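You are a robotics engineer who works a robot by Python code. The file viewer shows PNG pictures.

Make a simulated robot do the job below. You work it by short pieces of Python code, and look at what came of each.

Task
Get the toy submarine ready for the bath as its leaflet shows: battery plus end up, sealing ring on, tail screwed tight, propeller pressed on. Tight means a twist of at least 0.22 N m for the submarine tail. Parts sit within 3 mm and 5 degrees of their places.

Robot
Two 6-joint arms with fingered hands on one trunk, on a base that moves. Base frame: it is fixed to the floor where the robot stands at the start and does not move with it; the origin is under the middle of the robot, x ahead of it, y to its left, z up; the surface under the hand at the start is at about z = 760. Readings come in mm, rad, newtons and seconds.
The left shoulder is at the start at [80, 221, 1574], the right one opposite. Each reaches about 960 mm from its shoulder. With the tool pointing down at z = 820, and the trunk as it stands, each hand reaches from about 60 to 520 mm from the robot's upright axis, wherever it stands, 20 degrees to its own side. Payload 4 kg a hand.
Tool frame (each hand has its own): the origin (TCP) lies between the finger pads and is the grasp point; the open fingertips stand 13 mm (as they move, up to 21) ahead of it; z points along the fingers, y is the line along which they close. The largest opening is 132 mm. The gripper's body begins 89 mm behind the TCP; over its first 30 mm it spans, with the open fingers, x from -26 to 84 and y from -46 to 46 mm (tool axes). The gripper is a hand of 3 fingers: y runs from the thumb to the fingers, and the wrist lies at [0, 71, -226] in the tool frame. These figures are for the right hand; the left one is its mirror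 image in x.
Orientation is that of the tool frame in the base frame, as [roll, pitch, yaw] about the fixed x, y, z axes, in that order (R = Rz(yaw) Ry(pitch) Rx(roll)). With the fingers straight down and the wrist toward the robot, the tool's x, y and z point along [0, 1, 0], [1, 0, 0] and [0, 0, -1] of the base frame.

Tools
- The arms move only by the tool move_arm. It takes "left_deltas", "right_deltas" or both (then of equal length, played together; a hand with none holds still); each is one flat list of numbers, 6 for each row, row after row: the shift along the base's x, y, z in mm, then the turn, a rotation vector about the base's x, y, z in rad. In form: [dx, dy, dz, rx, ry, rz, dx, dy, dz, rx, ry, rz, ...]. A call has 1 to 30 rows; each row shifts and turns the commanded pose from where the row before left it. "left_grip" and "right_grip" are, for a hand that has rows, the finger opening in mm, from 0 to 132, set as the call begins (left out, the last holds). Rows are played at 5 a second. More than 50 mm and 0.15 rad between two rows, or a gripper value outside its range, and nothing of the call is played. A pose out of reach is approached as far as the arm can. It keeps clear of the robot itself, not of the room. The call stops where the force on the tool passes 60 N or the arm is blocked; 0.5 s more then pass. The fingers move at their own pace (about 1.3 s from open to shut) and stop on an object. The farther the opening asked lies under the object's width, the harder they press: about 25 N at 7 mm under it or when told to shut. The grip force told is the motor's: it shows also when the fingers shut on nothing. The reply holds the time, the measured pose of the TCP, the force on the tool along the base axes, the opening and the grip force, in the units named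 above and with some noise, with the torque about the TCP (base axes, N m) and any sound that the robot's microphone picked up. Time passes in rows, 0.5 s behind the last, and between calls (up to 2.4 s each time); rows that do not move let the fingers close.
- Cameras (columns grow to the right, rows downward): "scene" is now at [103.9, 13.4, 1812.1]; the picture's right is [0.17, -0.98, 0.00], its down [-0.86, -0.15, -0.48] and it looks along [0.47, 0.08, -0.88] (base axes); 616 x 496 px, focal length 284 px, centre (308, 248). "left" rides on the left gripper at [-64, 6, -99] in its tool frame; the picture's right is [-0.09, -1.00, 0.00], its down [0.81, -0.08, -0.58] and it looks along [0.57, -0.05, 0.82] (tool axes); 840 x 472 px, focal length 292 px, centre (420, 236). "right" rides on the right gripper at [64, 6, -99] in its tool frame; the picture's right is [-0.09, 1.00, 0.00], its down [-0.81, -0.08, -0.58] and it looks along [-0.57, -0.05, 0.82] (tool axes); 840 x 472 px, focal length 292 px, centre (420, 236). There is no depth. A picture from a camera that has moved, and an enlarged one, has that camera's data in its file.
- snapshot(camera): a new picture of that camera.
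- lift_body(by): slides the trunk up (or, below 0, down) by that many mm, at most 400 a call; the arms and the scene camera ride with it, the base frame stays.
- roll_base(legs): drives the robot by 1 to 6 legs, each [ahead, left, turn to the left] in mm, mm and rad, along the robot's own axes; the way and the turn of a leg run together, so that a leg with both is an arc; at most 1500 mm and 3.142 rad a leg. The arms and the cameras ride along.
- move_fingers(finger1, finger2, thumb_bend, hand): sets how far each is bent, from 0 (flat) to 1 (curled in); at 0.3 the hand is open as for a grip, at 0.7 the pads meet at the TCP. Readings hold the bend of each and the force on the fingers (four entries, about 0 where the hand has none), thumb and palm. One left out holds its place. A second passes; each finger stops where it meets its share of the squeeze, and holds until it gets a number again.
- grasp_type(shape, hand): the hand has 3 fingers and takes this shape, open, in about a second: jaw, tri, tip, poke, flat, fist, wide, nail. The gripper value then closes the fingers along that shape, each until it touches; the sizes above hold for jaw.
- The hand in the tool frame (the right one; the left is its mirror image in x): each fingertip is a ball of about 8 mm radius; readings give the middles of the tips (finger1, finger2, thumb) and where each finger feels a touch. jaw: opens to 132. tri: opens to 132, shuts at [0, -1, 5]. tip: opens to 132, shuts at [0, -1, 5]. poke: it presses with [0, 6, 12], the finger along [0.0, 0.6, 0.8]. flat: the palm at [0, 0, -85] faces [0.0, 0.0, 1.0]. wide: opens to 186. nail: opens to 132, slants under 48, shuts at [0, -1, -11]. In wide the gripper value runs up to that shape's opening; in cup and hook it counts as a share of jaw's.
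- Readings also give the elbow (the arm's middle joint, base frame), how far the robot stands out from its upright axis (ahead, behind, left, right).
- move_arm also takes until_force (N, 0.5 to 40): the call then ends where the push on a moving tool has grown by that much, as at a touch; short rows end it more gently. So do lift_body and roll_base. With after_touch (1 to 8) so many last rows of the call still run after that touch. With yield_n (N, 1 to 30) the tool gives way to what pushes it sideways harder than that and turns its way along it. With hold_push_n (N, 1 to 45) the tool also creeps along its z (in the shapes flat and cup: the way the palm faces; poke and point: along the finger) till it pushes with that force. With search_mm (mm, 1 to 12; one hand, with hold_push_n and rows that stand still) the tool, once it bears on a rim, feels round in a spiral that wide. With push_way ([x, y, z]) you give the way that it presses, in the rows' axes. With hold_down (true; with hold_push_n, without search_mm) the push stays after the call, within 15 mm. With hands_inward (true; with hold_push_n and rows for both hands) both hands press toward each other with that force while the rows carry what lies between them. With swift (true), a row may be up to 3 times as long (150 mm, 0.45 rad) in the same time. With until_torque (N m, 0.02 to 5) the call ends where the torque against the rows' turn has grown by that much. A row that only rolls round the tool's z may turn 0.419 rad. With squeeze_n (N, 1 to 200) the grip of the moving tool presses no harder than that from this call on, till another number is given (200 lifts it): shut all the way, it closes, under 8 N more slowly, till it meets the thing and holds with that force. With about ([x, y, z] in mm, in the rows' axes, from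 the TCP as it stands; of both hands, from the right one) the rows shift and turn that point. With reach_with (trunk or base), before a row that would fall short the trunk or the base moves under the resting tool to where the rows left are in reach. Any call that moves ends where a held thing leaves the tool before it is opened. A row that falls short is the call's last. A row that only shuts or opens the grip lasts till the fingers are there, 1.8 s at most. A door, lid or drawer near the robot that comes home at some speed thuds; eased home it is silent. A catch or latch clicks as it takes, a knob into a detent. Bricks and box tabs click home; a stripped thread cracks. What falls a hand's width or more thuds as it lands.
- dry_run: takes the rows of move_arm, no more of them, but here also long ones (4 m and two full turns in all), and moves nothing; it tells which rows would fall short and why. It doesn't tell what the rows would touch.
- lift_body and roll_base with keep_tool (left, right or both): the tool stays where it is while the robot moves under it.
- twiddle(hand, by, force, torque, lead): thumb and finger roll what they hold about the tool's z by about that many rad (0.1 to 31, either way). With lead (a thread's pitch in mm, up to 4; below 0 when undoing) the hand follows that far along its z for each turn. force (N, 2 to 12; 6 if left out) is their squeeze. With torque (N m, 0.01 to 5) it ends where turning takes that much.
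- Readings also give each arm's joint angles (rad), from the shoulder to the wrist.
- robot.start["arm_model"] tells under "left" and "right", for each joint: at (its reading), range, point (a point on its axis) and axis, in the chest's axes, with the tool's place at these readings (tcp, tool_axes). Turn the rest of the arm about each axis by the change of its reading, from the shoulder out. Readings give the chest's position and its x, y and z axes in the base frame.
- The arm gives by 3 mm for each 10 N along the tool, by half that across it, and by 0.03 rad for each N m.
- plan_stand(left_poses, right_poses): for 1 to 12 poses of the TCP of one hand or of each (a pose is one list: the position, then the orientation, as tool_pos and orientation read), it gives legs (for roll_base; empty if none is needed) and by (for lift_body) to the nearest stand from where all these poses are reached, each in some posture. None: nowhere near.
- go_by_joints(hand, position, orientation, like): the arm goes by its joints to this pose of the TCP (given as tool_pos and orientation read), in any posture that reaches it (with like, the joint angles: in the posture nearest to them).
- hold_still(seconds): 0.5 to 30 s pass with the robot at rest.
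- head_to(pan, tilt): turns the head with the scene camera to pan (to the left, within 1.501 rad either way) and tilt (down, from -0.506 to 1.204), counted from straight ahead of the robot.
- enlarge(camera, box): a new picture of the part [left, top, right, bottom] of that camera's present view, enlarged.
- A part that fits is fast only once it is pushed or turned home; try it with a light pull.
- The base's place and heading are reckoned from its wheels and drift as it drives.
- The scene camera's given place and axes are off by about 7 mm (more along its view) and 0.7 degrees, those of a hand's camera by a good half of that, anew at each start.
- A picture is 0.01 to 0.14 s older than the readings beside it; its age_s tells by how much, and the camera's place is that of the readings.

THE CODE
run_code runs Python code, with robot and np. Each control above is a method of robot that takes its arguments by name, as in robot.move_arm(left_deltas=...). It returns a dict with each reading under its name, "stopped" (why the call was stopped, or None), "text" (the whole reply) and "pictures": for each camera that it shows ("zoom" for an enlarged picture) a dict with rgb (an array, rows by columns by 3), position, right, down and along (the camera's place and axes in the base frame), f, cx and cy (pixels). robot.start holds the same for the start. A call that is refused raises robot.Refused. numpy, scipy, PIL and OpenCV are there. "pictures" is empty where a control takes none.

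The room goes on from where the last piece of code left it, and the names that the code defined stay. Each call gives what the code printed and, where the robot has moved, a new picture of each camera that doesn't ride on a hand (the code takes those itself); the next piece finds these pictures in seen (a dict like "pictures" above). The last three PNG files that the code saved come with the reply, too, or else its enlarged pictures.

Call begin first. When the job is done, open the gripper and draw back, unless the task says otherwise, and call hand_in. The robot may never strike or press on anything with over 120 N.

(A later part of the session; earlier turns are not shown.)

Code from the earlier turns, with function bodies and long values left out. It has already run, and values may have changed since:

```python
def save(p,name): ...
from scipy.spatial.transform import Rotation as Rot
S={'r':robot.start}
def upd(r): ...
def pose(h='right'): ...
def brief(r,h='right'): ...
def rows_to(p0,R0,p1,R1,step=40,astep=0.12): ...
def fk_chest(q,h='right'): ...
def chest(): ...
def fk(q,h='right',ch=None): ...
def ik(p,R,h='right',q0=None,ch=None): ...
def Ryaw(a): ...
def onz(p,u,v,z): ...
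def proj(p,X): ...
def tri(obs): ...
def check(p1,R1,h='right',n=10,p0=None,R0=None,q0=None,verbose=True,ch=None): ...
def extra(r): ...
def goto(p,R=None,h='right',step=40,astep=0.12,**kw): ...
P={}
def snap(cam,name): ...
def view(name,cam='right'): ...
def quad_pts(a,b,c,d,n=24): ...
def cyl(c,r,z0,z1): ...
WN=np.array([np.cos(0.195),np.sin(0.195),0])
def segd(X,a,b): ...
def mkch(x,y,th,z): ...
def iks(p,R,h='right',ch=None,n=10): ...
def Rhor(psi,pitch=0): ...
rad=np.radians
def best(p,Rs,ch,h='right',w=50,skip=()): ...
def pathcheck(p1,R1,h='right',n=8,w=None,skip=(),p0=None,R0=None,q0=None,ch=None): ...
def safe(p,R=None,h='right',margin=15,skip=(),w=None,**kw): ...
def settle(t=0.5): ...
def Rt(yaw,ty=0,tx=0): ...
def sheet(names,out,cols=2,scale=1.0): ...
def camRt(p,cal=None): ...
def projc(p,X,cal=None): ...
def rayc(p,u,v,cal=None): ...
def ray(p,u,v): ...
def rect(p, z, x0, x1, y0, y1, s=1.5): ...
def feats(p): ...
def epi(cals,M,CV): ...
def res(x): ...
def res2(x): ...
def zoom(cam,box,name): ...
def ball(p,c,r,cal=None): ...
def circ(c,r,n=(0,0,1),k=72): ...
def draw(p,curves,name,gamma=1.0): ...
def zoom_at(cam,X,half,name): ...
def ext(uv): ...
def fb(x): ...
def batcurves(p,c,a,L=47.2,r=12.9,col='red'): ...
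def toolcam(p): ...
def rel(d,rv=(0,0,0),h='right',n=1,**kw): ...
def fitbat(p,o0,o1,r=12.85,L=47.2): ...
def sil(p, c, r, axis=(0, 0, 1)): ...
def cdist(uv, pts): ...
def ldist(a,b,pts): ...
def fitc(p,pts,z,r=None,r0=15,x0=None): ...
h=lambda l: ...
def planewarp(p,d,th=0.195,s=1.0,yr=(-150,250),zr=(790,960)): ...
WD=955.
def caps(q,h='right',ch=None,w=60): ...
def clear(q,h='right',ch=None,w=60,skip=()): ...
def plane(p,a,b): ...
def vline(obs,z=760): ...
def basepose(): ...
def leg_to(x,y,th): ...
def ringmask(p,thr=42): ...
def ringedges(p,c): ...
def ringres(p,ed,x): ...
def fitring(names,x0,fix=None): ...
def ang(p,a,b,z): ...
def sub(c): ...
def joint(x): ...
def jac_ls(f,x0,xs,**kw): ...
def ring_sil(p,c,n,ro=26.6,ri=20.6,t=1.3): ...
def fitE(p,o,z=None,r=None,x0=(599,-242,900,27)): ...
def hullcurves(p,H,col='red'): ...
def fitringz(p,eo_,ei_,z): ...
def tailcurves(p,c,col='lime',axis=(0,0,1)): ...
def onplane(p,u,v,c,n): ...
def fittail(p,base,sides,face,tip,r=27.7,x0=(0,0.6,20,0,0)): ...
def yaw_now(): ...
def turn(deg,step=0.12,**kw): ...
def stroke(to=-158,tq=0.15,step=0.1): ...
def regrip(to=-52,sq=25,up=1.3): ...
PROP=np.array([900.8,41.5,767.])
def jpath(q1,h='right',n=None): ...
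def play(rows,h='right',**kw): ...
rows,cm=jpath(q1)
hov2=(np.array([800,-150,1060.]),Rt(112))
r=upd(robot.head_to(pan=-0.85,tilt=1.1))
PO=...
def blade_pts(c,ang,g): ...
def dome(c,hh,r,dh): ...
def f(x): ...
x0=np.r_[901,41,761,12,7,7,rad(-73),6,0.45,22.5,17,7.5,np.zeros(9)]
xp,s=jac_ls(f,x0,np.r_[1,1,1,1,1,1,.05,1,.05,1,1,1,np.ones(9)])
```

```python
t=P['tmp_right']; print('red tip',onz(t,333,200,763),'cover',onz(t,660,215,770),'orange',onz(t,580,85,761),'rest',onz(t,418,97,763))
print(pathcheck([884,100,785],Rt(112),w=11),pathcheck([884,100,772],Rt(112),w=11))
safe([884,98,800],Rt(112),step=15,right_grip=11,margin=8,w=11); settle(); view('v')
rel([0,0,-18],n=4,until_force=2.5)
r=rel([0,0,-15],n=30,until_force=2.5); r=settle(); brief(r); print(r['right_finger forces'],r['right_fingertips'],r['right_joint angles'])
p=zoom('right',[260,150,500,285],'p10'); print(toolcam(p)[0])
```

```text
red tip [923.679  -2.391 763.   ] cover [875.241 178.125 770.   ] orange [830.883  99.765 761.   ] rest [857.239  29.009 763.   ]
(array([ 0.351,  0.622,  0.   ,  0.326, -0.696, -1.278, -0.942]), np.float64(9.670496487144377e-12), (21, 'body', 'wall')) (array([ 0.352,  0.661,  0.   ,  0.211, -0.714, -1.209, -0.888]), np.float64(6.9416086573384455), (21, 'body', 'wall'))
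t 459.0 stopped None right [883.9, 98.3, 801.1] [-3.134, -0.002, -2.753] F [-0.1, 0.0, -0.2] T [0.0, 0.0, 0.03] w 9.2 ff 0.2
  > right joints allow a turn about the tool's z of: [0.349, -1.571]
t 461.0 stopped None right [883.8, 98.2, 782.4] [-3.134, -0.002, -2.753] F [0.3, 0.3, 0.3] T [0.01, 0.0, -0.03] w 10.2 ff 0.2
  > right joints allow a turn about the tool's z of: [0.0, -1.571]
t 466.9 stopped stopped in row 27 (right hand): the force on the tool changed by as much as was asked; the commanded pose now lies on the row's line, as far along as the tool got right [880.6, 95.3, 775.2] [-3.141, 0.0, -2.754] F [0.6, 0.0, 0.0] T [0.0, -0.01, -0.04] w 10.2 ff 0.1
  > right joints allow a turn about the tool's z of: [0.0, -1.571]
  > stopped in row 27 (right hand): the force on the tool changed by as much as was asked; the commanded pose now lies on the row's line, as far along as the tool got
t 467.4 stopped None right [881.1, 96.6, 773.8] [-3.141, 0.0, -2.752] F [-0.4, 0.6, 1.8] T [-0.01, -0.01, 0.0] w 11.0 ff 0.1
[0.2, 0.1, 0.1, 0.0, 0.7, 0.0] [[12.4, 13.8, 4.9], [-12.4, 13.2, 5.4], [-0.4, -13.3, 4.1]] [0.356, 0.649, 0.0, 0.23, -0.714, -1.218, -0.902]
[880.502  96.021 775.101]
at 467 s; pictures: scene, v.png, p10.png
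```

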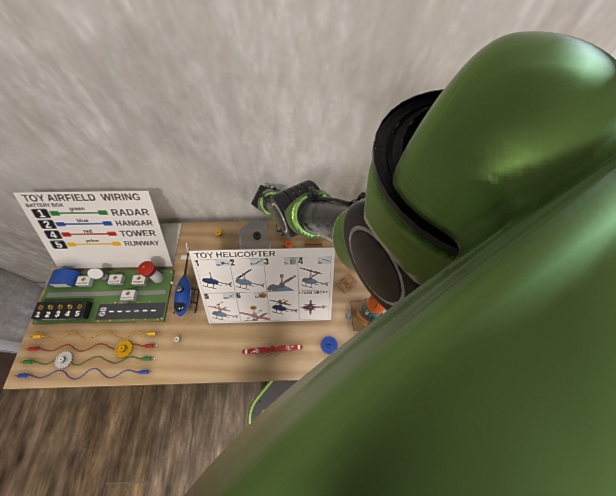

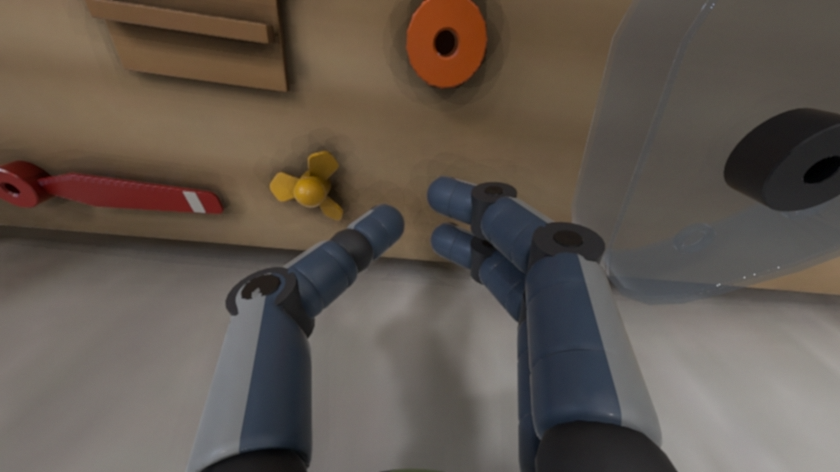

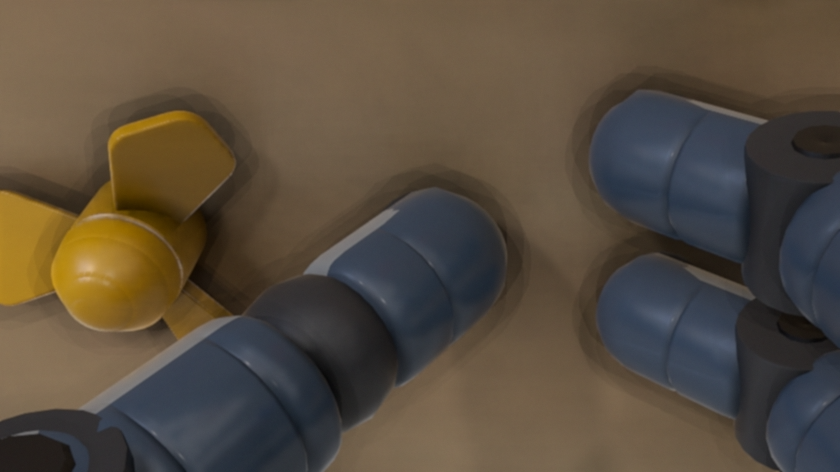

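```python
def f2(x): return np.r_[f(x),(x[2]-761.2)/0.3]
xp,s=jac_ls(f2,xp,np.r_[1,1,1,1,1,1,.05,1,.05,1,1,1,np.ones(9)]); print(xp[:12],np.degrees(xp[[6,8]]),xp[12:],np.abs(s.fun).max())
rel([0,0,35],n=4)
PB=xp[:3].copy()
tgt=PB-Rt(105).apply([0,2.8,0]); tgt[2]=808
safe(tgt,Rt(105),step=12,margin=8,w=11,right_grip=12); settle()
p=zoom('right',[340,150,500,240],'p11'); tp,tR=toolcam(p); print(tp,tR.inv().apply(PB-tp),S['r']['right_fingertips'])
def propcurves(p,c,x,ang=None,col='red'):
    ang=x[6] if ang is None else ang
    return [(projc(p,circ(c,x[4])),col),(projc(p,circ(c+[0,0,x[3]],x[4])),col),(projc(p,c+[0,0,x[3]+x[5]]),col)]+[(projc(p,blade_pts(c,ang-b*2*np.pi/3,x[7:12])),col) for b in range(3)]
draw(p,propcurves(p,PB,xp),'a')
```

```text
[898.609  44.613 761.153  10.002   7.342   9.709  -1.286   5.97    0.432  21.95   16.534   7.459] [-73.683  24.778] [ 0.883  0.321  0.464 -0.35  -0.416 -0.004 -0.533  0.095 -0.716] 2.533471019177673
t 468.7 stopped None right [881.2, 96.5, 810.9] [-3.141, 0.0, -2.752] F [0.3, 0.4, 0.3] T [-0.02, -0.02, 0.03] w 11.0 ff 0.0
  > right joints allow a turn about the tool's z of: [0.524, -1.571]
t 470.3 stopped None right [899.2, 41.9, 806.7] [3.141, 0.002, -2.881] F [0.0, -0.3, 0.0] T [-0.06, -0.01, -0.01] w 11.5 ff 0.1
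  > right joints allow a turn about the tool's z of: [0.698, -1.571]
[899.043  40.875 807.473] [-0.494  3.705 46.322] [[12.4, 13.8, 4.9], [-11.5, 13.8, 4.4], [-0.4, -13.3, 4.1]]
at 471 s; pictures: scene, p11.png, a.png
```

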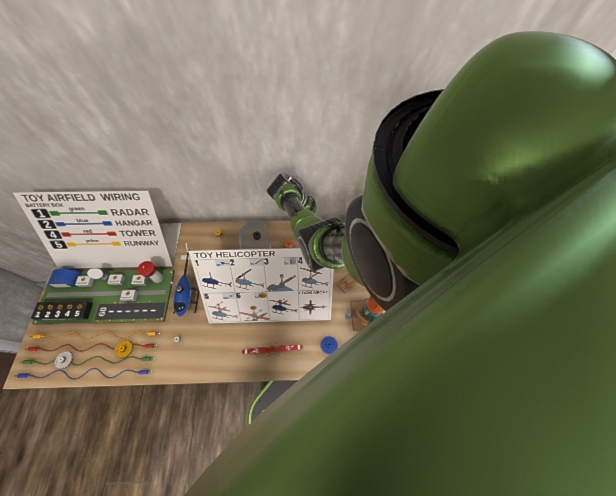

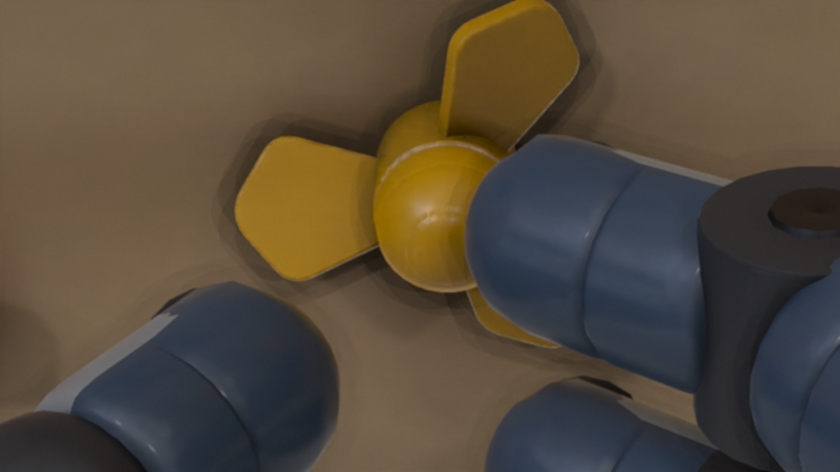

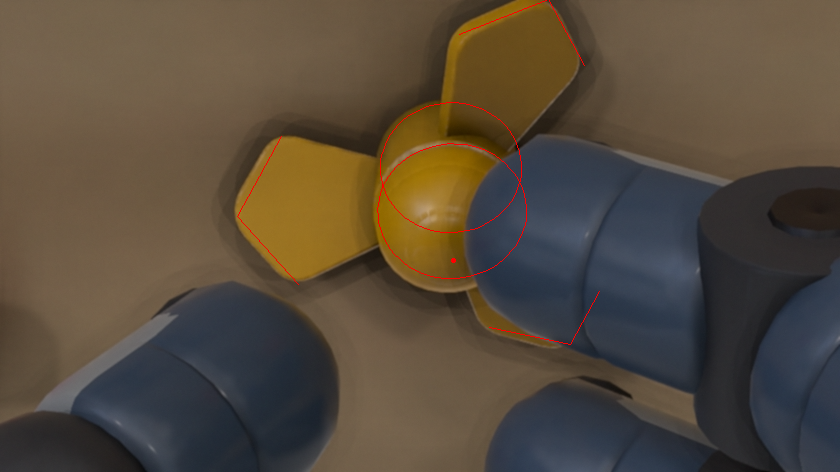

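```python
d=Rt(105).apply([0,0.5,0])
rel(d+[0,0,-16],n=6,until_force=2.5); settle(); p=zoom('right',[340,160,500,270],'p12'); tp,tR=toolcam(p); print(tp,pose()[0]); draw(p,propcurves(p,PB,xp),'p12')
rel([0,0,-8.4],n=8,until_force=2.5); r=settle(); print(r['right_finger forces']); p=zoom('right',[340,160,500,270],'p13'); tp,tR=toolcam(p); print(tp,pose()[0]); draw(p,propcurves(p,PB,xp),'a')
```

```text
t 472.4 stopped None right [897.7, 43.2, 792.5] [-3.14, 0.002, -2.881] F [0.5, -0.2, -0.1] T [0.01, 0.01, 0.0] w 11.5 ff 0.1
  > right joints allow a turn about the tool's z of: [0.349, -1.571]
[898.142  42.556 791.088] [897.9  43.2 792.7]
t 475.3 stopped stopped in row 8 (right hand): the force on the tool changed by as much as was asked; the commanded pose now lies on the row's line, as far along as the tool got right [899.0, 41.0, 783.6] [-3.14, 0.002, -2.881] F [0.1, -0.1, -0.3] T [0.04, -0.01, 0.0] w 12.8 ff 0.1
  > right joints allow a turn about the tool's z of: [0.175, -1.571]
  > stopped in row 8 (right hand): the force on the tool changed by as much as was asked; the commanded pose now lies on the row's line, as far along as the tool got
[0.0, 0.0, 0.1, 0.0, 0.1, 0.1]
[899.136  42.329 783.252] [898.9  41.  783.7]
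at 476 s; pictures: scene, p12.png, p13.png, a.png
```

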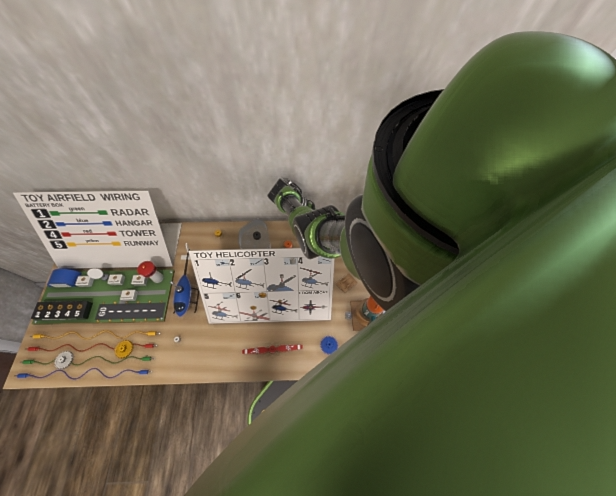

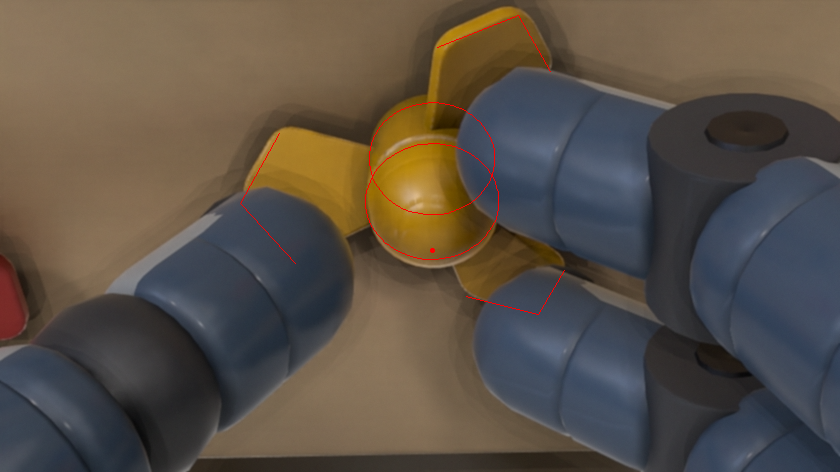

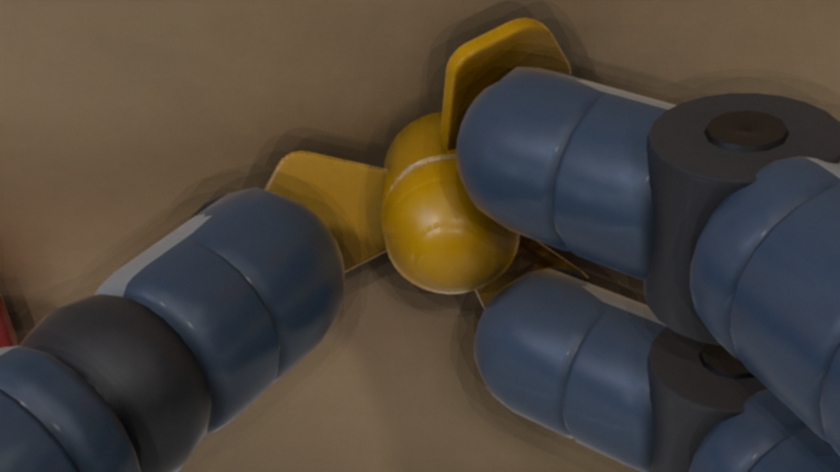

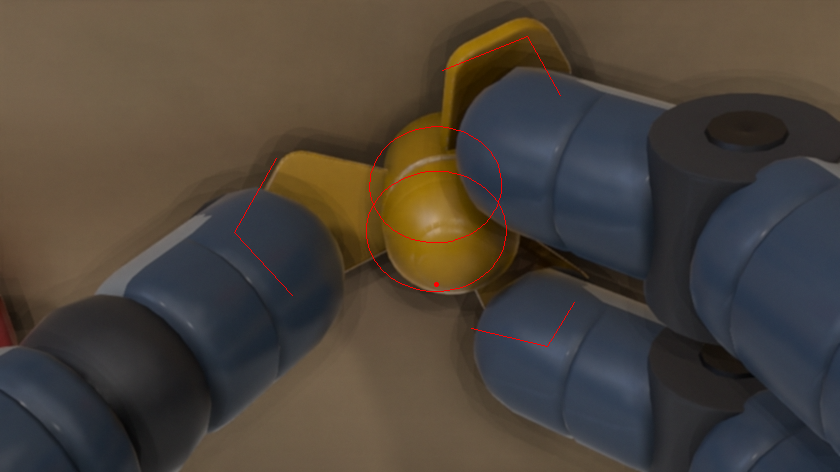

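```python
rel(Rt(105).apply([1.0,1.2,0]),n=2); settle()
zoom('right',[340,160,500,270],'p14')
r=rel([0,0,0],n=4,right_grip=0,squeeze_n=4); r=settle(); brief(r); print(r['right_fingertips'],r['right_finger forces'])
p=zoom('right',[340,160,500,270],'p15'); print(toolcam(p)[0])
r=rel([0,0,4],n=4); r=settle(); brief(r); print(r['right_fingertips'],r['right_finger forces'])
p=zoom('right',[340,160,500,270],'p16')
```

```text
t 476.5 stopped None right [899.3, 44.2, 783.9] [-3.14, 0.002, -2.881] F [0.8, 0.0, 0.0] T [0.05, -0.03, -0.01] w 12.9 ff 0.1
  > right joints allow a turn about the tool's z of: [0.175, -1.571]
t 478.3 stopped None right [899.2, 44.2, 784.2] [-3.14, 0.002, -2.881] F [0.0, -0.8, 1.6] T [-0.04, 0.02, -0.01] w 0.7 ff 3.5
  > right joints allow a turn about the tool's z of: [0.175, -1.571]
t 478.8 stopped None right [899.2, 44.2, 784.2] [-3.14, 0.002, -2.881] F [-0.7, -0.9, 0.9] T [0.02, 0.03, 0.01] w 0.6 ff 3.3
[[12.1, 6.1, 4.1], [-12.1, 9.0, 3.9], [0.4, -9.7, 3.7]] [2.1, 1.7, 0.0, 0.0, 2.7, 0.0]
[897.081  43.055 784.406]
t 480.0 stopped None right [898.1, 42.5, 787.5] [-3.14, 0.002, -2.881] F [-0.6, -0.5, -0.4] T [-0.01, 0.02, -0.01] w 0.2 ff 3.6
  > right joints allow a turn about the tool's z of: [0.349, -1.571]
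t 480.5 stopped None right [898.1, 42.6, 787.6] [-3.14, 0.002, -2.881] F [0.1, 0.3, -0.6] T [0.0, 0.01, 0.01] w 0.2 ff 3.7
[[12.1, 6.1, 4.1], [-12.1, 9.0, 3.9], [0.0, -8.4, 3.8]] [2.4, 2.3, 0.0, 0.0, 2.4, 0.0]
at 481 s; pictures: scene, p14.png, p15.png, p16.png
```

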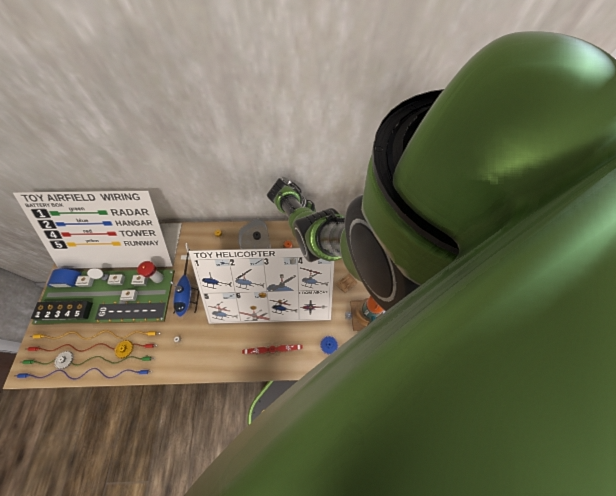

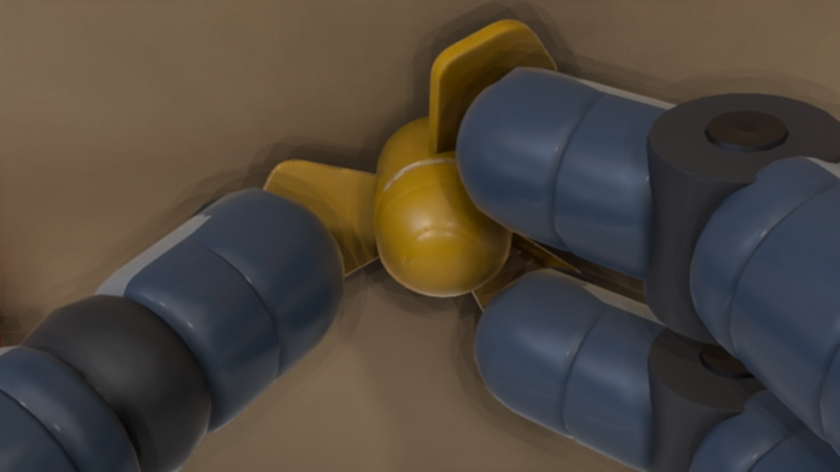

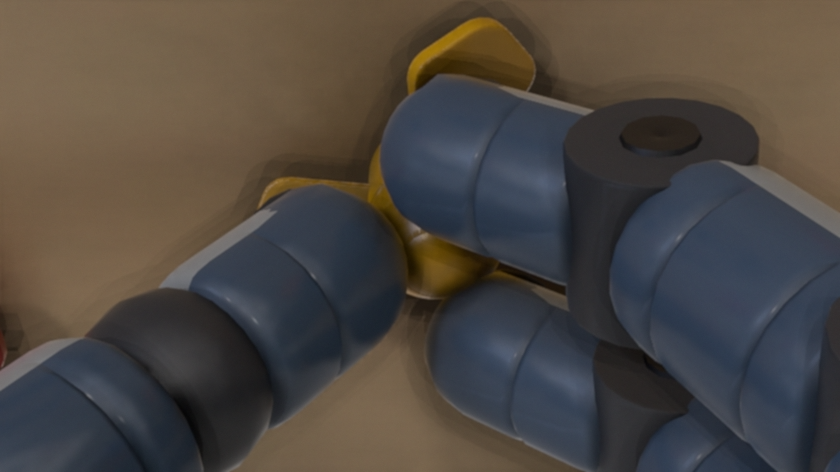

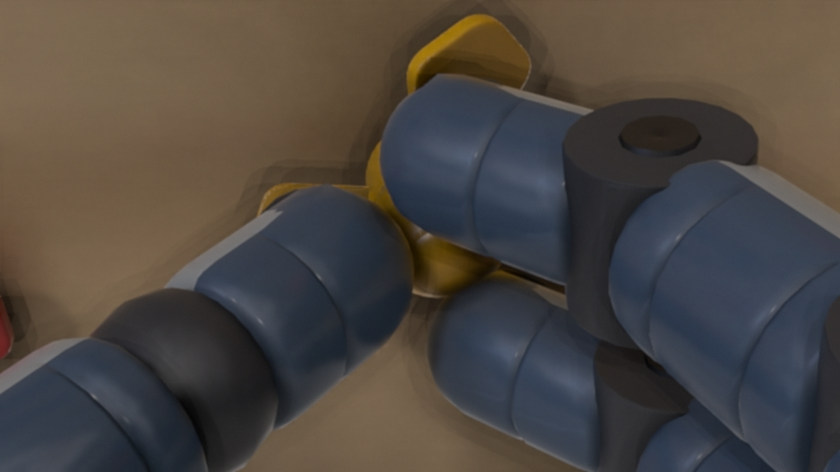

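```python
for sp_ in ([868,66],[872,75],[876,66]):
    for a in (75,80,130,135,141):
        q,e=ik(np.array([*sp_,783.]),Rt(a)); print(sp_,a,round(e,1),q,clear(q,w=12))
```

```text
[868, 66] 75 3.1 [ 0.434  0.676  0.     0.211 -0.432 -1.463 -0.526] [(13, 'wj', 'wall'), (20, 'fore', 'wall')]
[868, 66] 80 0.7 [ 0.425  0.673  0.     0.211 -0.475 -1.438 -0.581] [(17, 'wj', 'wall'), (24, 'fore', 'wall')]
[868, 66] 130 0.0 [ 0.379  0.308  0.     0.855 -0.748 -1.241 -1.326] [(18, 'fore', 'heli'), (43, 'fore0', 'heli')]
[868, 66] 135 0.0 [ 0.38   0.285  0.     0.889 -0.758 -1.194 -1.398] [(14, 'fore', 'heli'), (44, 'fore0', 'heli')]
[868, 66] 141 0.0 [ 0.383  0.259  0.     0.928 -0.764 -1.134 -1.485] [(10, 'fore', 'heli'), (45, 'body', 'wall')]
[872, 75] 75 8.0 [ 0.425  0.683  0.     0.211 -0.426 -1.463 -0.521] [(12, 'wj', 'wall'), (19, 'fore', 'wall')]
[872, 75] 80 5.6 [ 0.416  0.68   0.     0.211 -0.47  -1.438 -0.575] [(16, 'wj', 'wall'), (23, 'fore', 'wall')]
[872, 75] 130 0.0 [ 0.369  0.343  0.     0.802 -0.75  -1.234 -1.306] [(24, 'fore', 'heli'), (39, 'body', 'wall')]
[872, 75] 135 0.0 [ 0.37   0.318  0.     0.84  -0.761 -1.188 -1.378] [(19, 'fore', 'heli'), (39, 'body', 'wall')]
[872, 75] 141 0.0 [ 0.372  0.29   0.     0.882 -0.768 -1.13  -1.467] [(15, 'fore', 'heli'), (39, 'body', 'wall')]
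[876, 66] 75 6.9 [ 0.444  0.682  0.     0.211 -0.437 -1.458 -0.534] [(9, 'wj', 'wall'), (16, 'fore', 'wall')]
[876, 66] 80 4.5 [ 0.435  0.678  0.     0.211 -0.48  -1.433 -0.588] [(12, 'wj', 'wall'), (19, 'fore', 'wall')]
[876, 66] 130 0.0 [ 0.39   0.333  0.     0.817 -0.753 -1.225 -1.324] [(23, 'fore', 'heli'), (37, 'body', 'wall')]
[876, 66] 135 0.0 [ 0.391  0.309  0.     0.854 -0.762 -1.178 -1.397] [(19, 'fore', 'heli'), (37, 'body', 'wall')]
[876, 66] 141 0.0 [ 0.394  0.282  0.     0.895 -0.768 -1.119 -1.486] [(14, 'fore', 'heli'), (37, 'body', 'wall')]
at 481 s; pictures: none, as the robot has not moved
```

```python
print(S['r']['right_elbow'],fk(S['r']['right_joint angles'])[2][3],fk(S['r']['right_joint angles'])[0],pose()[0])
for sp_ in ([898,42],[893,50],[890,65]):
    for a in (135,145,155,160,165):
        q,e=ik(np.array([*sp_,787.]),Rt(a)); print(sp_,a,round(e,1),q,clear(q,w=0))
```

```text
[636.2, -46.8, 1204.2] [ 636.33   -47.26  1205.189] [895.784  40.969 788.775] [898.1  42.6 787.6]
[898, 42] 135 0.0 [ 0.463  0.316  0.     0.856 -0.767 -1.14  -1.456] [(20, 'body', 'wall'), (24, 'wrist', 'wall')]
[898, 42] 145 0.0 [ 0.471  0.272  0.     0.921 -0.764 -1.038 -1.611] [(19, 'fore', 'heli'), (20, 'body', 'wall')]
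[898, 42] 155 0.0 [ 0.484  0.234  0.     0.976 -0.739 -0.93  -1.778] [(13, 'fore', 'heli'), (20, 'body', 'wall')]
[898, 42] 160 0.0 [ 0.492  0.217  0.     1.    -0.715 -0.875 -1.869] [(11, 'fore', 'heli'), (18, 'thb', 'wall')]
[898, 42] 165 0.0 [ 0.502  0.202  0.     1.021 -0.684 -0.821 -1.967] [(9, 'fore', 'heli'), (17, 'thb', 'wall')]
[893, 50] 135 0.0 [ 0.442  0.317  0.     0.855 -0.765 -1.152 -1.441] [(23, 'body', 'wall'), (26, 'fore', 'heli')]
[893, 50] 145 0.0 [ 0.449  0.273  0.     0.92  -0.764 -1.051 -1.594] [(18, 'fore', 'heli'), (23, 'body', 'wall')]
[893, 50] 155 0.0 [ 0.462  0.234  0.     0.976 -0.742 -0.944 -1.759] [(12, 'fore', 'heli'), (23, 'body', 'wall')]
[893, 50] 160 0.0 [ 0.47   0.217  0.     1.    -0.721 -0.889 -1.849] [(10, 'fore', 'heli'), (22, 'thb', 'wall')]
[893, 50] 165 0.0 [ 0.48   0.201  0.     1.021 -0.691 -0.835 -1.945] [(8, 'fore', 'heli'), (20, 'thb', 'wall')]
[890, 65] 135 0.0 [ 0.411  0.342  0.     0.817 -0.766 -1.163 -1.409] [(23, 'body', 'wall'), (27, 'wrist', 'wall')]
[890, 65] 145 0.0 [ 0.418  0.295  0.     0.887 -0.769 -1.064 -1.561] [(21, 'fore', 'heli'), (23, 'body', 'wall')]
[890, 65] 155 0.0 [ 0.429  0.255  0.     0.946 -0.751 -0.958 -1.724] [(14, 'fore', 'heli'), (23, 'body', 'wall')]
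[890, 65] 160 0.0 [ 0.437  0.237  0.     0.972 -0.732 -0.904 -1.812] [(12, 'fore', 'heli'), (22, 'thb', 'wall')]
[890, 65] 165 0.0 [ 0.446  0.22   0.     0.995 -0.705 -0.849 -1.906] [(10, 'fore', 'heli'), (20, 'thb', 'wall')]
at 481 s; pictures: none, as the robot has not moved
```

```python
r=rel([-4,8,0],[0,0,rad(30)],n=8,until_force=3); r=settle(); print(r['right_fingertips'],r['right_finger forces'])
zoom('right',[340,160,500,270],'p17'); view('v')
c,A=chest()
for dz in (0,15,25):
    ch=(c+[0,0,dz],A); print(dz,[(a,clear(ik(pose()[0],Rt(a),ch=ch)[0],ch=ch,w=0)[0]) for a in (135,150,160,165)])
```

```text
t 482.7 stopped None right [894.1, 51.7, 788.0] [-3.136, 0.002, -2.357] F [-0.1, -1.1, 0.5] T [0.0, 0.0, 0.02] w 0.1 ff 3.4
  > right joints allow a turn about the tool's z of: [0.873, -1.047]
[[12.4, 3.9, 5.2], [-11.7, 8.4, 5.6], [-0.6, -7.0, 2.7]] [1.7, 1.9, 0.0, 0.1, 1.8, 0.0]
0 [(135, (22, 'body', 'wall')), (150, (17, 'fore', 'heli')), (160, (12, 'fore', 'heli')), (165, (10, 'fore', 'heli'))]
15 [(135, (22, 'body', 'wall')), (150, (22, 'body', 'wall')), (160, (20, 'thb', 'wall')), (165, (18, 'fore', 'heli'))]
25 [(135, (22, 'body', 'wall')), (150, (22, 'body', 'wall')), (160, (20, 'thb', 'wall')), (165, (19, 'thb', 'wall'))]
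at 483 s; pictures: scene, p17.png, v.png
```

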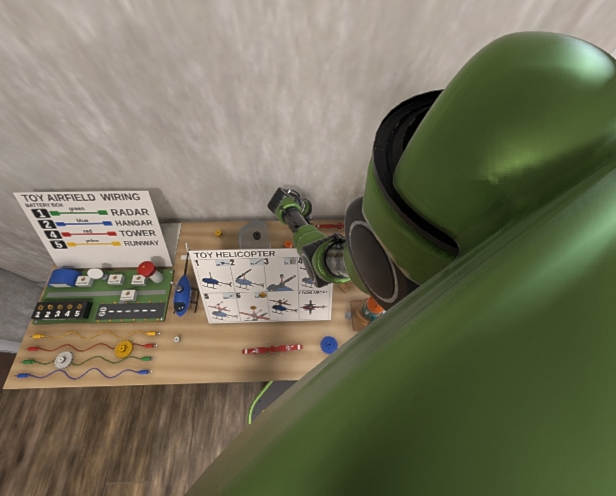

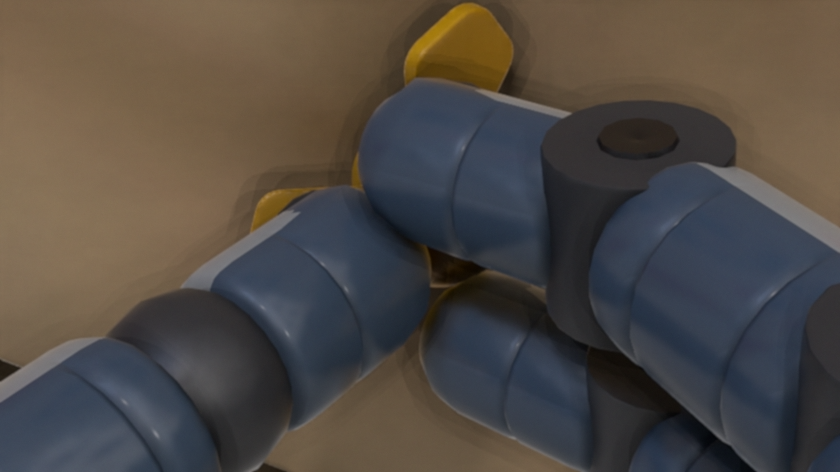

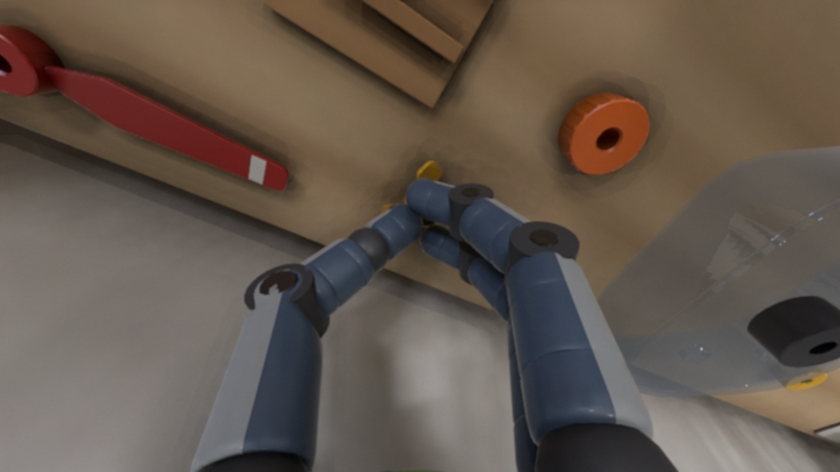

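```python
rel([0,0,0],n=3,right_grip=30); rel([0,0,20],n=3); settle()
p=zoom('right',[340,140,500,240],'p18')
```

```text
t 484.6 stopped None right [894.3, 51.7, 788.0] [-3.136, 0.004, -2.359] F [-0.4, 0.7, -0.2] T [0.02, 0.02, -0.02] w 29.6 ff 0.0
  > right joints allow a turn about the tool's z of: [0.873, -1.047]
t 485.6 stopped None right [892.5, 52.4, 807.3] [-3.136, 0.004, -2.359] F [-0.4, 0.9, -0.3] T [-0.01, 0.03, 0.0] w 29.6 ff 0.0
  > right joints allow a turn about the tool's z of: [1.222, -1.047]
at 486 s; pictures: scene, p18.png
```

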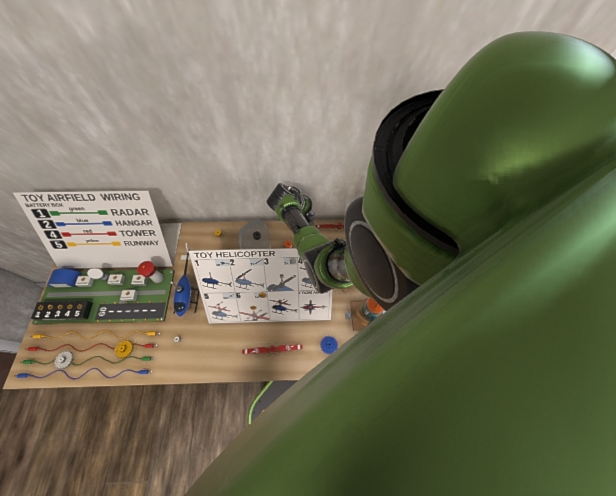

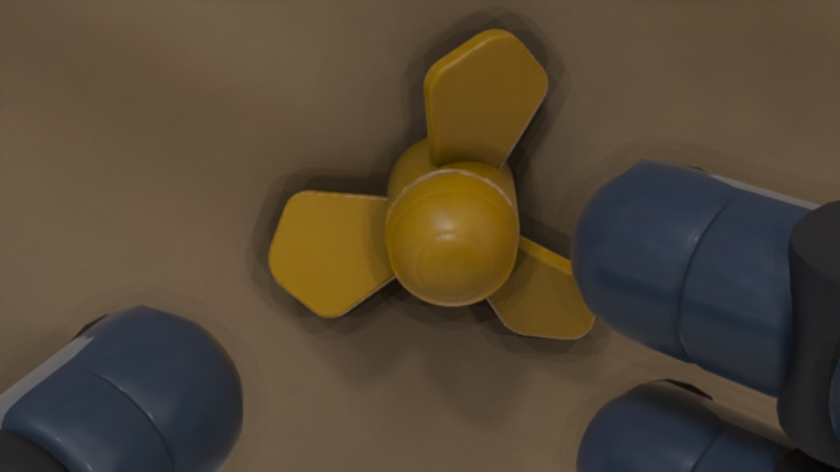

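```python
def fitprop(p,o,ang0,c0=None,z=761.2):
    c0=PB if c0 is None else c0
    def f(x):
        c=np.array([x[0],x[1],z]); hh,r,dh=xp[3:6]; out=[]
        e0=ext(projc(p,circ(c,r,k=100))); e1=ext(projc(p,circ(c+[0,0,hh],r,k=100))); e2=ext(projc(p,dome(c,hh,r,dh)))
        for k,v in (('bt',e0['t']),('tt',e1['t']),('l',e2['l']),('r',e2['r']),('d',e2['b'])):
            if k in o: out.append(v-o[k])
        for b,pts in enumerate(o['B']):
            for a,t in zip(projc(p,blade_pts(c,x[2]-b*2*np.pi/3,xp[7:12])),pts):
                if t: out+=list((a-t)/2)
        return np.array(out)
    x,s=jac_ls(f,np.array([c0[0],c0[1],rad(ang0)]),np.array([1,1,.05])); tp,tR=toolcam(p); c=np.array([x[0],x[1],z])
    print(c,'blades',np.degrees(x[2])%120,'res',np.abs(s.fun).max().round(1),'in tool',tR.inv().apply(c-tp)); return c,x[2]
PB,pang=fitprop(P['p18'],dict(tt=168,l=385,r=520,d=306,B=[[(296,191),(269,263),(330,318)],[(548,84),(497,29),(425,78)],[(515,336),(590,335),None]]),-30)
```

```text
[890.337  54.965 761.2  ] blades 87.09044952566086 res 4.2 in tool [-0.248  4.095 47.381]
at 486 s; pictures: none, as the robot has not moved
```

```python
def wjwall(q,ch=None):
    p,R,pts=fk(q,'right',ch); q2=np.array(q,float); q2[5]+=0.01; _,R2,_=fk(q2,'right',ch); ax=Rot.from_matrix(R2@R.T).as_rotvec(); ax/=np.linalg.norm(ax)
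    k=abs(ax@WN); return round(float(WD-(WN@pts[5]+38*k+35*np.sqrt(1-k*k))),1)
c,A=chest()
for dz in (0,-8,-15):
    ch=(c+[0,0,dz],A)
    for a in (92,95,100):
        for z in (805,776):
            t=PB-Rt(a).apply([0,2.8,0]); t[2]=z; q,e=ik(t,Rt(a),ch=ch); print(dz,a,z,round(e,1),q[3].round(2),clear(q,ch=ch,w=12),wjwall(q,ch))
# wall from this stand: photo-consistency of the newest views
for a,b in [('v','tmp_right')]:
    print(P[a]['position'],P[b]['position'])
    out=[]
    for d in range(935,985,2):
        A_,ma=planewarp(P[a],d,yr=(-350,100),zr=(770,900)); B_,mb=planewarp(P[b],d,yr=(-350,100),zr=(770,900)); m=ma&mb
        out.append((np.corrcoef(A_[m],B_[m])[0,1] if m.sum()>2000 else 0,d))
    print([(round(float(c_),2),d) for c_,d in sorted(out,reverse=True)[:4]])
print('table edge',[round(float(WN@onz(P['tmp_right'],u,v,761)),1) for u,v in [(10,218),(420,247),(680,266)]])
```

```text
0 92 805 0.0 0.62 [(11, 'wj', 'wall'), (18, 'fore', 'wall')] 10.2
0 92 776 4.6 0.21 [(15, 'wj', 'wall'), (22, 'fore', 'wall')] 12.9
0 95 805 0.0 0.65 [(15, 'wj', 'wall'), (22, 'fore', 'wall')] 13.7
0 95 776 2.8 0.21 [(17, 'wj', 'wall'), (24, 'fore', 'wall')] 14.8
0 100 805 0.0 0.7 [(21, 'wj', 'wall'), (25, 'body', 'wall')] 19.7
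0 100 776 0.0 0.28 [(21, 'wj', 'wall'), (25, 'body', 'wall')] 18.3
-8 92 805 0.0 0.69 [(11, 'wj', 'wall'), (18, 'fore', 'wall')] 10.5
-8 92 776 0.0 0.27 [(11, 'wj', 'wall'), (18, 'fore', 'wall')] 9.0
-8 95 805 0.0 0.72 [(15, 'wj', 'wall'), (22, 'fore', 'wall')] 14.1
-8 95 776 0.0 0.38 [(15, 'wj', 'wall'), (22, 'fore', 'wall')] 12.7
-8 100 805 0.0 0.76 [(21, 'wj', 'wall'), (25, 'body', 'wall')] 20.0
-8 100 776 0.0 0.47 [(21, 'wj', 'wall'), (25, 'body', 'wall')] 18.8
-15 92 805 0.0 0.75 [(11, 'wj', 'wall'), (18, 'fore', 'wall')] 10.8
-15 92 776 0.0 0.45 [(11, 'wj', 'wall'), (18, 'fore', 'wall')] 9.5
-15 95 805 0.0 0.77 [(15, 'wj', 'wall'), (22, 'fore', 'wall')] 14.4
-15 95 776 0.0 0.5 [(15, 'wj', 'wall'), (22, 'fore', 'wall')] 13.1
-15 100 805 0.0 0.81 [(21, 'wj', 'wall'), (25, 'body', 'wall')] 20.3
-15 100 776 0.0 0.56 [(21, 'wj', 'wall'), (25, 'body', 'wall')] 19.1
[843.3   9.7 885.5] [835.7  22.7 910.9]
[(0.43, 935), (0.42, 937), (0.4, 939), (0.37, 941)]
table edge [938.7, 936.4, 935.2]
at 486 s; pictures: none, as the robot has not moved
```

```python
rel([-5,0,22],n=2,right_grip=13)
r=upd(robot.lift_body(by=-14)); brief(r); extra(r)
tgt=PB-Rt(97).apply([0,2.8,0]); tgt[2]=800
safe(tgt,Rt(97),step=10,astep=0.08,margin=10,w=12); r=settle(); print(r['right_fingertips'],r['right_joint angles'])
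p=zoom('right',[340,150,500,250],'p19'); tp,tR=toolcam(p); print(tp,tR.inv().apply(PB-tp)); draw(p,propcurves(p,PB,xp,pang),'a')
```

```text
t 487.1 stopped None right [887.3, 51.5, 828.9] [-3.136, 0.004, -2.359] F [0.5, -0.2, -0.7] T [-0.03, 0.02, -0.02] w 14.7 ff 0.1
  > right joints allow a turn about the tool's z of: [4.887, -1.047]
t 488.0 stopped None right [889.4, 51.3, 815.3] [-3.136, 0.004, -2.359] F [-1.4, -0.6, 0.2] T [0.01, 0.0, 0.0] w 14.0 ff 0.1
t 490.4 stopped None right [889.7, 53.5, 800.4] [3.14, -0.001, -3.021] F [-1.4, -0.1, 0.2] T [-0.03, -0.03, 0.01] w 14.0 ff 0.1
  > right joints allow a turn about the tool's z of: [1.047, -1.745]
[[12.2, 14.7, 4.9], [-12.5, 14.4, 4.6], [-0.4, -15.2, 3.8]] [0.45, 0.422, 0.0, 0.782, -0.609, -1.566, -0.984]
[889.592  53.076 799.975] [-0.971  1.642 38.781]
at 491 s; pictures: scene, p19.png, a.png
```

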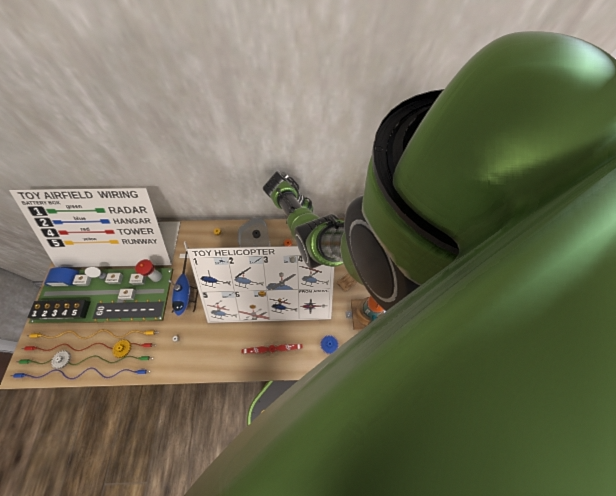

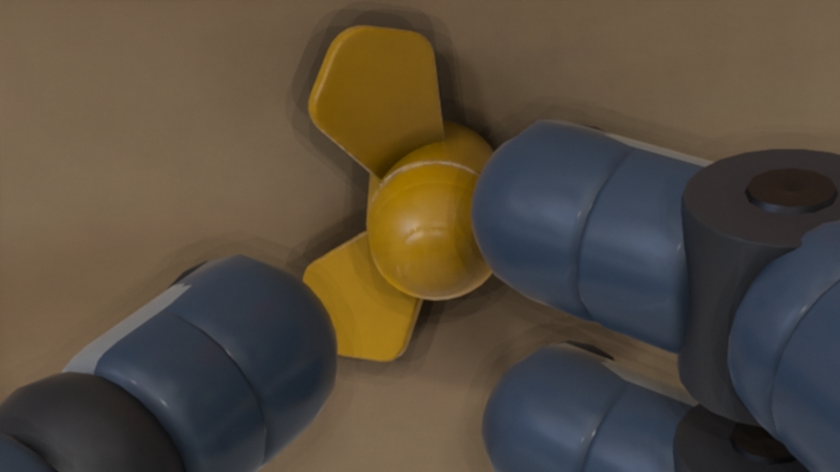

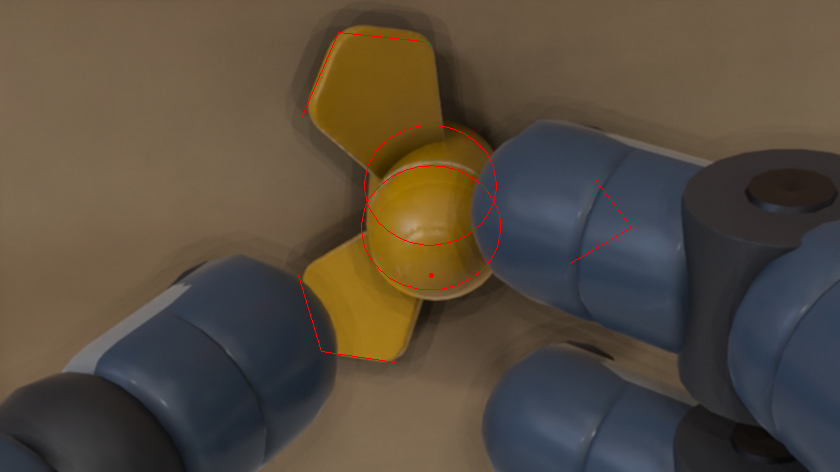

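```python
rel(Rt(97).apply([-1.5,-0.8,0])+[0,0,-11],n=5,until_force=2.5); settle()
p=zoom('right',[340,160,500,270],'p20'); tp,tR=toolcam(p); print(tp,pose()[0]); draw(p,propcurves(p,PB,xp,pang),'p20')
rel([0,0,-12],n=16,until_force=2.2); r=settle(); print(r['right_finger forces'],r['right_fingertips'],r['right_joint angles'])
p=zoom('right',[340,160,500,270],'p21'); tp,tR=toolcam(p); print(tp,pose()[0]); draw(p,propcurves(p,PB,xp,pang),'a')
```

```text
t 492.3 stopped None right [889.6, 51.6, 789.7] [3.14, -0.003, -3.019] F [-0.4, -0.1, -0.3] T [0.01, -0.02, 0.0] w 14.0 ff 0.0
  > right joints allow a turn about the tool's z of: [0.524, -1.745]
[891.432  53.401 788.604] [890.8  51.5 787.9]
t 496.3 stopped None right [890.4, 52.5, 776.6] [3.14, -0.001, -3.021] F [0.3, 1.1, 1.5] T [0.01, -0.06, -0.02] w 14.0 ff 0.1
  > right joints allow a turn about the tool's z of: [0.175, -1.745]
[0.9, 1.9, 0.0, 0.1, 0.0, 0.0] [[12.2, 14.7, 4.9], [-11.7, 14.2, 6.0], [-0.4, -15.2, 3.8]] [0.454, 0.503, 0.0, 0.565, -0.614, -1.452, -0.908]
[891.465  52.489 776.056] [890.4  52.4 776.5]
at 497 s; pictures: scene, p20.png, p21.png, a.png
```

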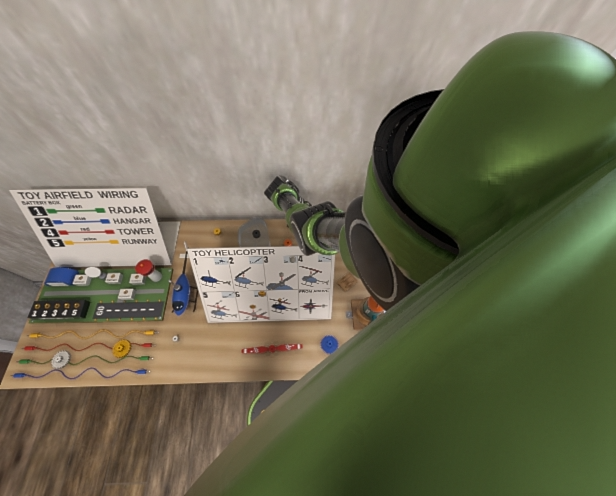

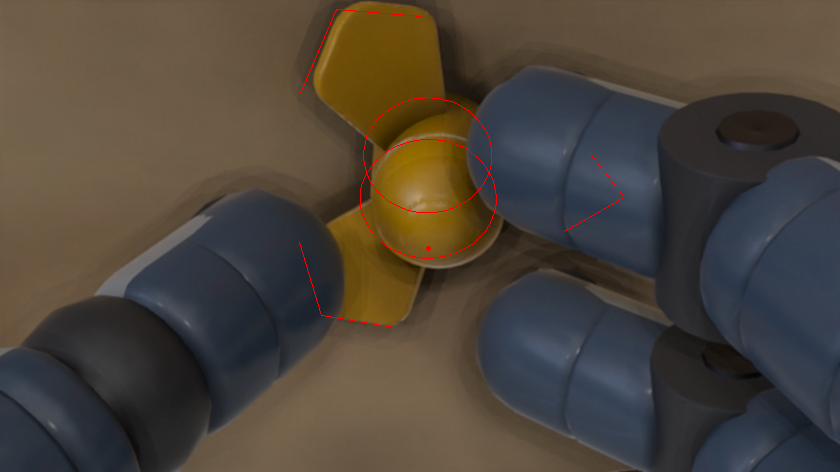

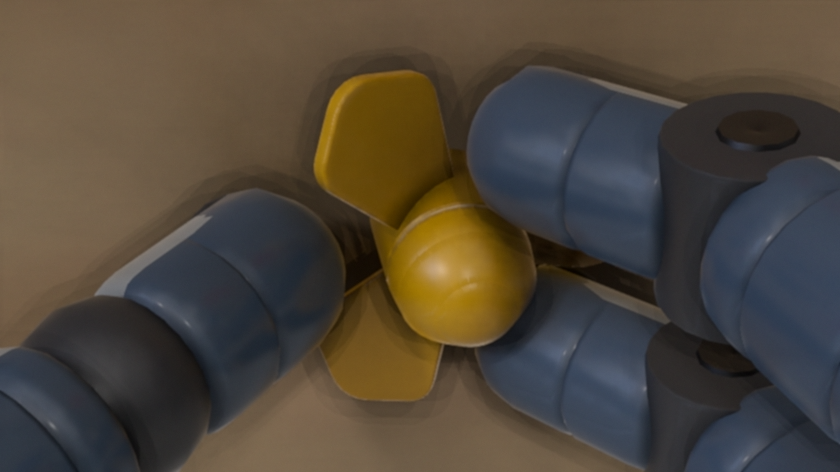

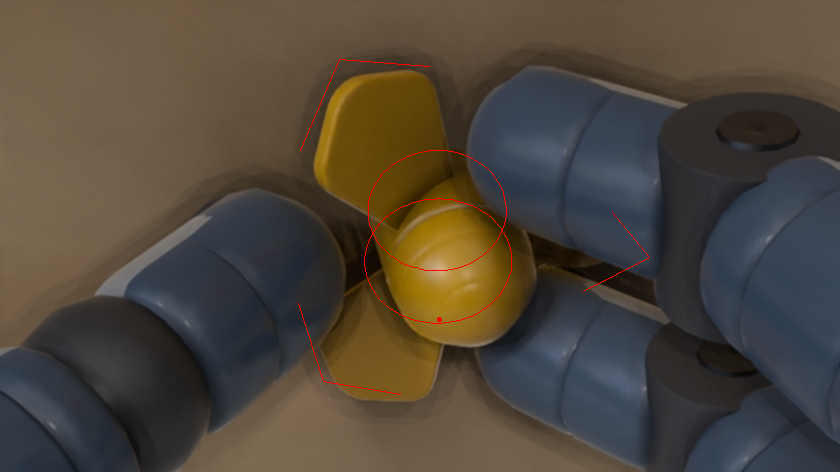

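```python
rel([0,0,2.5],n=3); r=settle(); print(r['right_finger forces'],r['right_fingertips'])
p=zoom('right',[340,160,500,270],'p22'); tp,tR=toolcam(p); print(tp,pose()[0]); draw(p,propcurves(p,PB,xp,pang),'a')
```

```text
t 498.3 stopped None right [890.7, 52.5, 778.7] [3.14, -0.003, -3.019] F [0.1, -0.3, 0.3] T [0.02, 0.01, 0.0] w 13.1 ff 0.0
  > right joints allow a turn about the tool's z of: [0.349, -1.745]
[0.1, 0.1, 0.0, 0.0, 0.1, 0.0] [[12.4, 14.4, 5.9], [-11.7, 14.8, 4.6], [-0.4, -15.2, 3.8]]
[890.068  51.077 777.963] [890.7  52.3 778.7]
at 499 s; pictures: scene, p22.png, a.png
```

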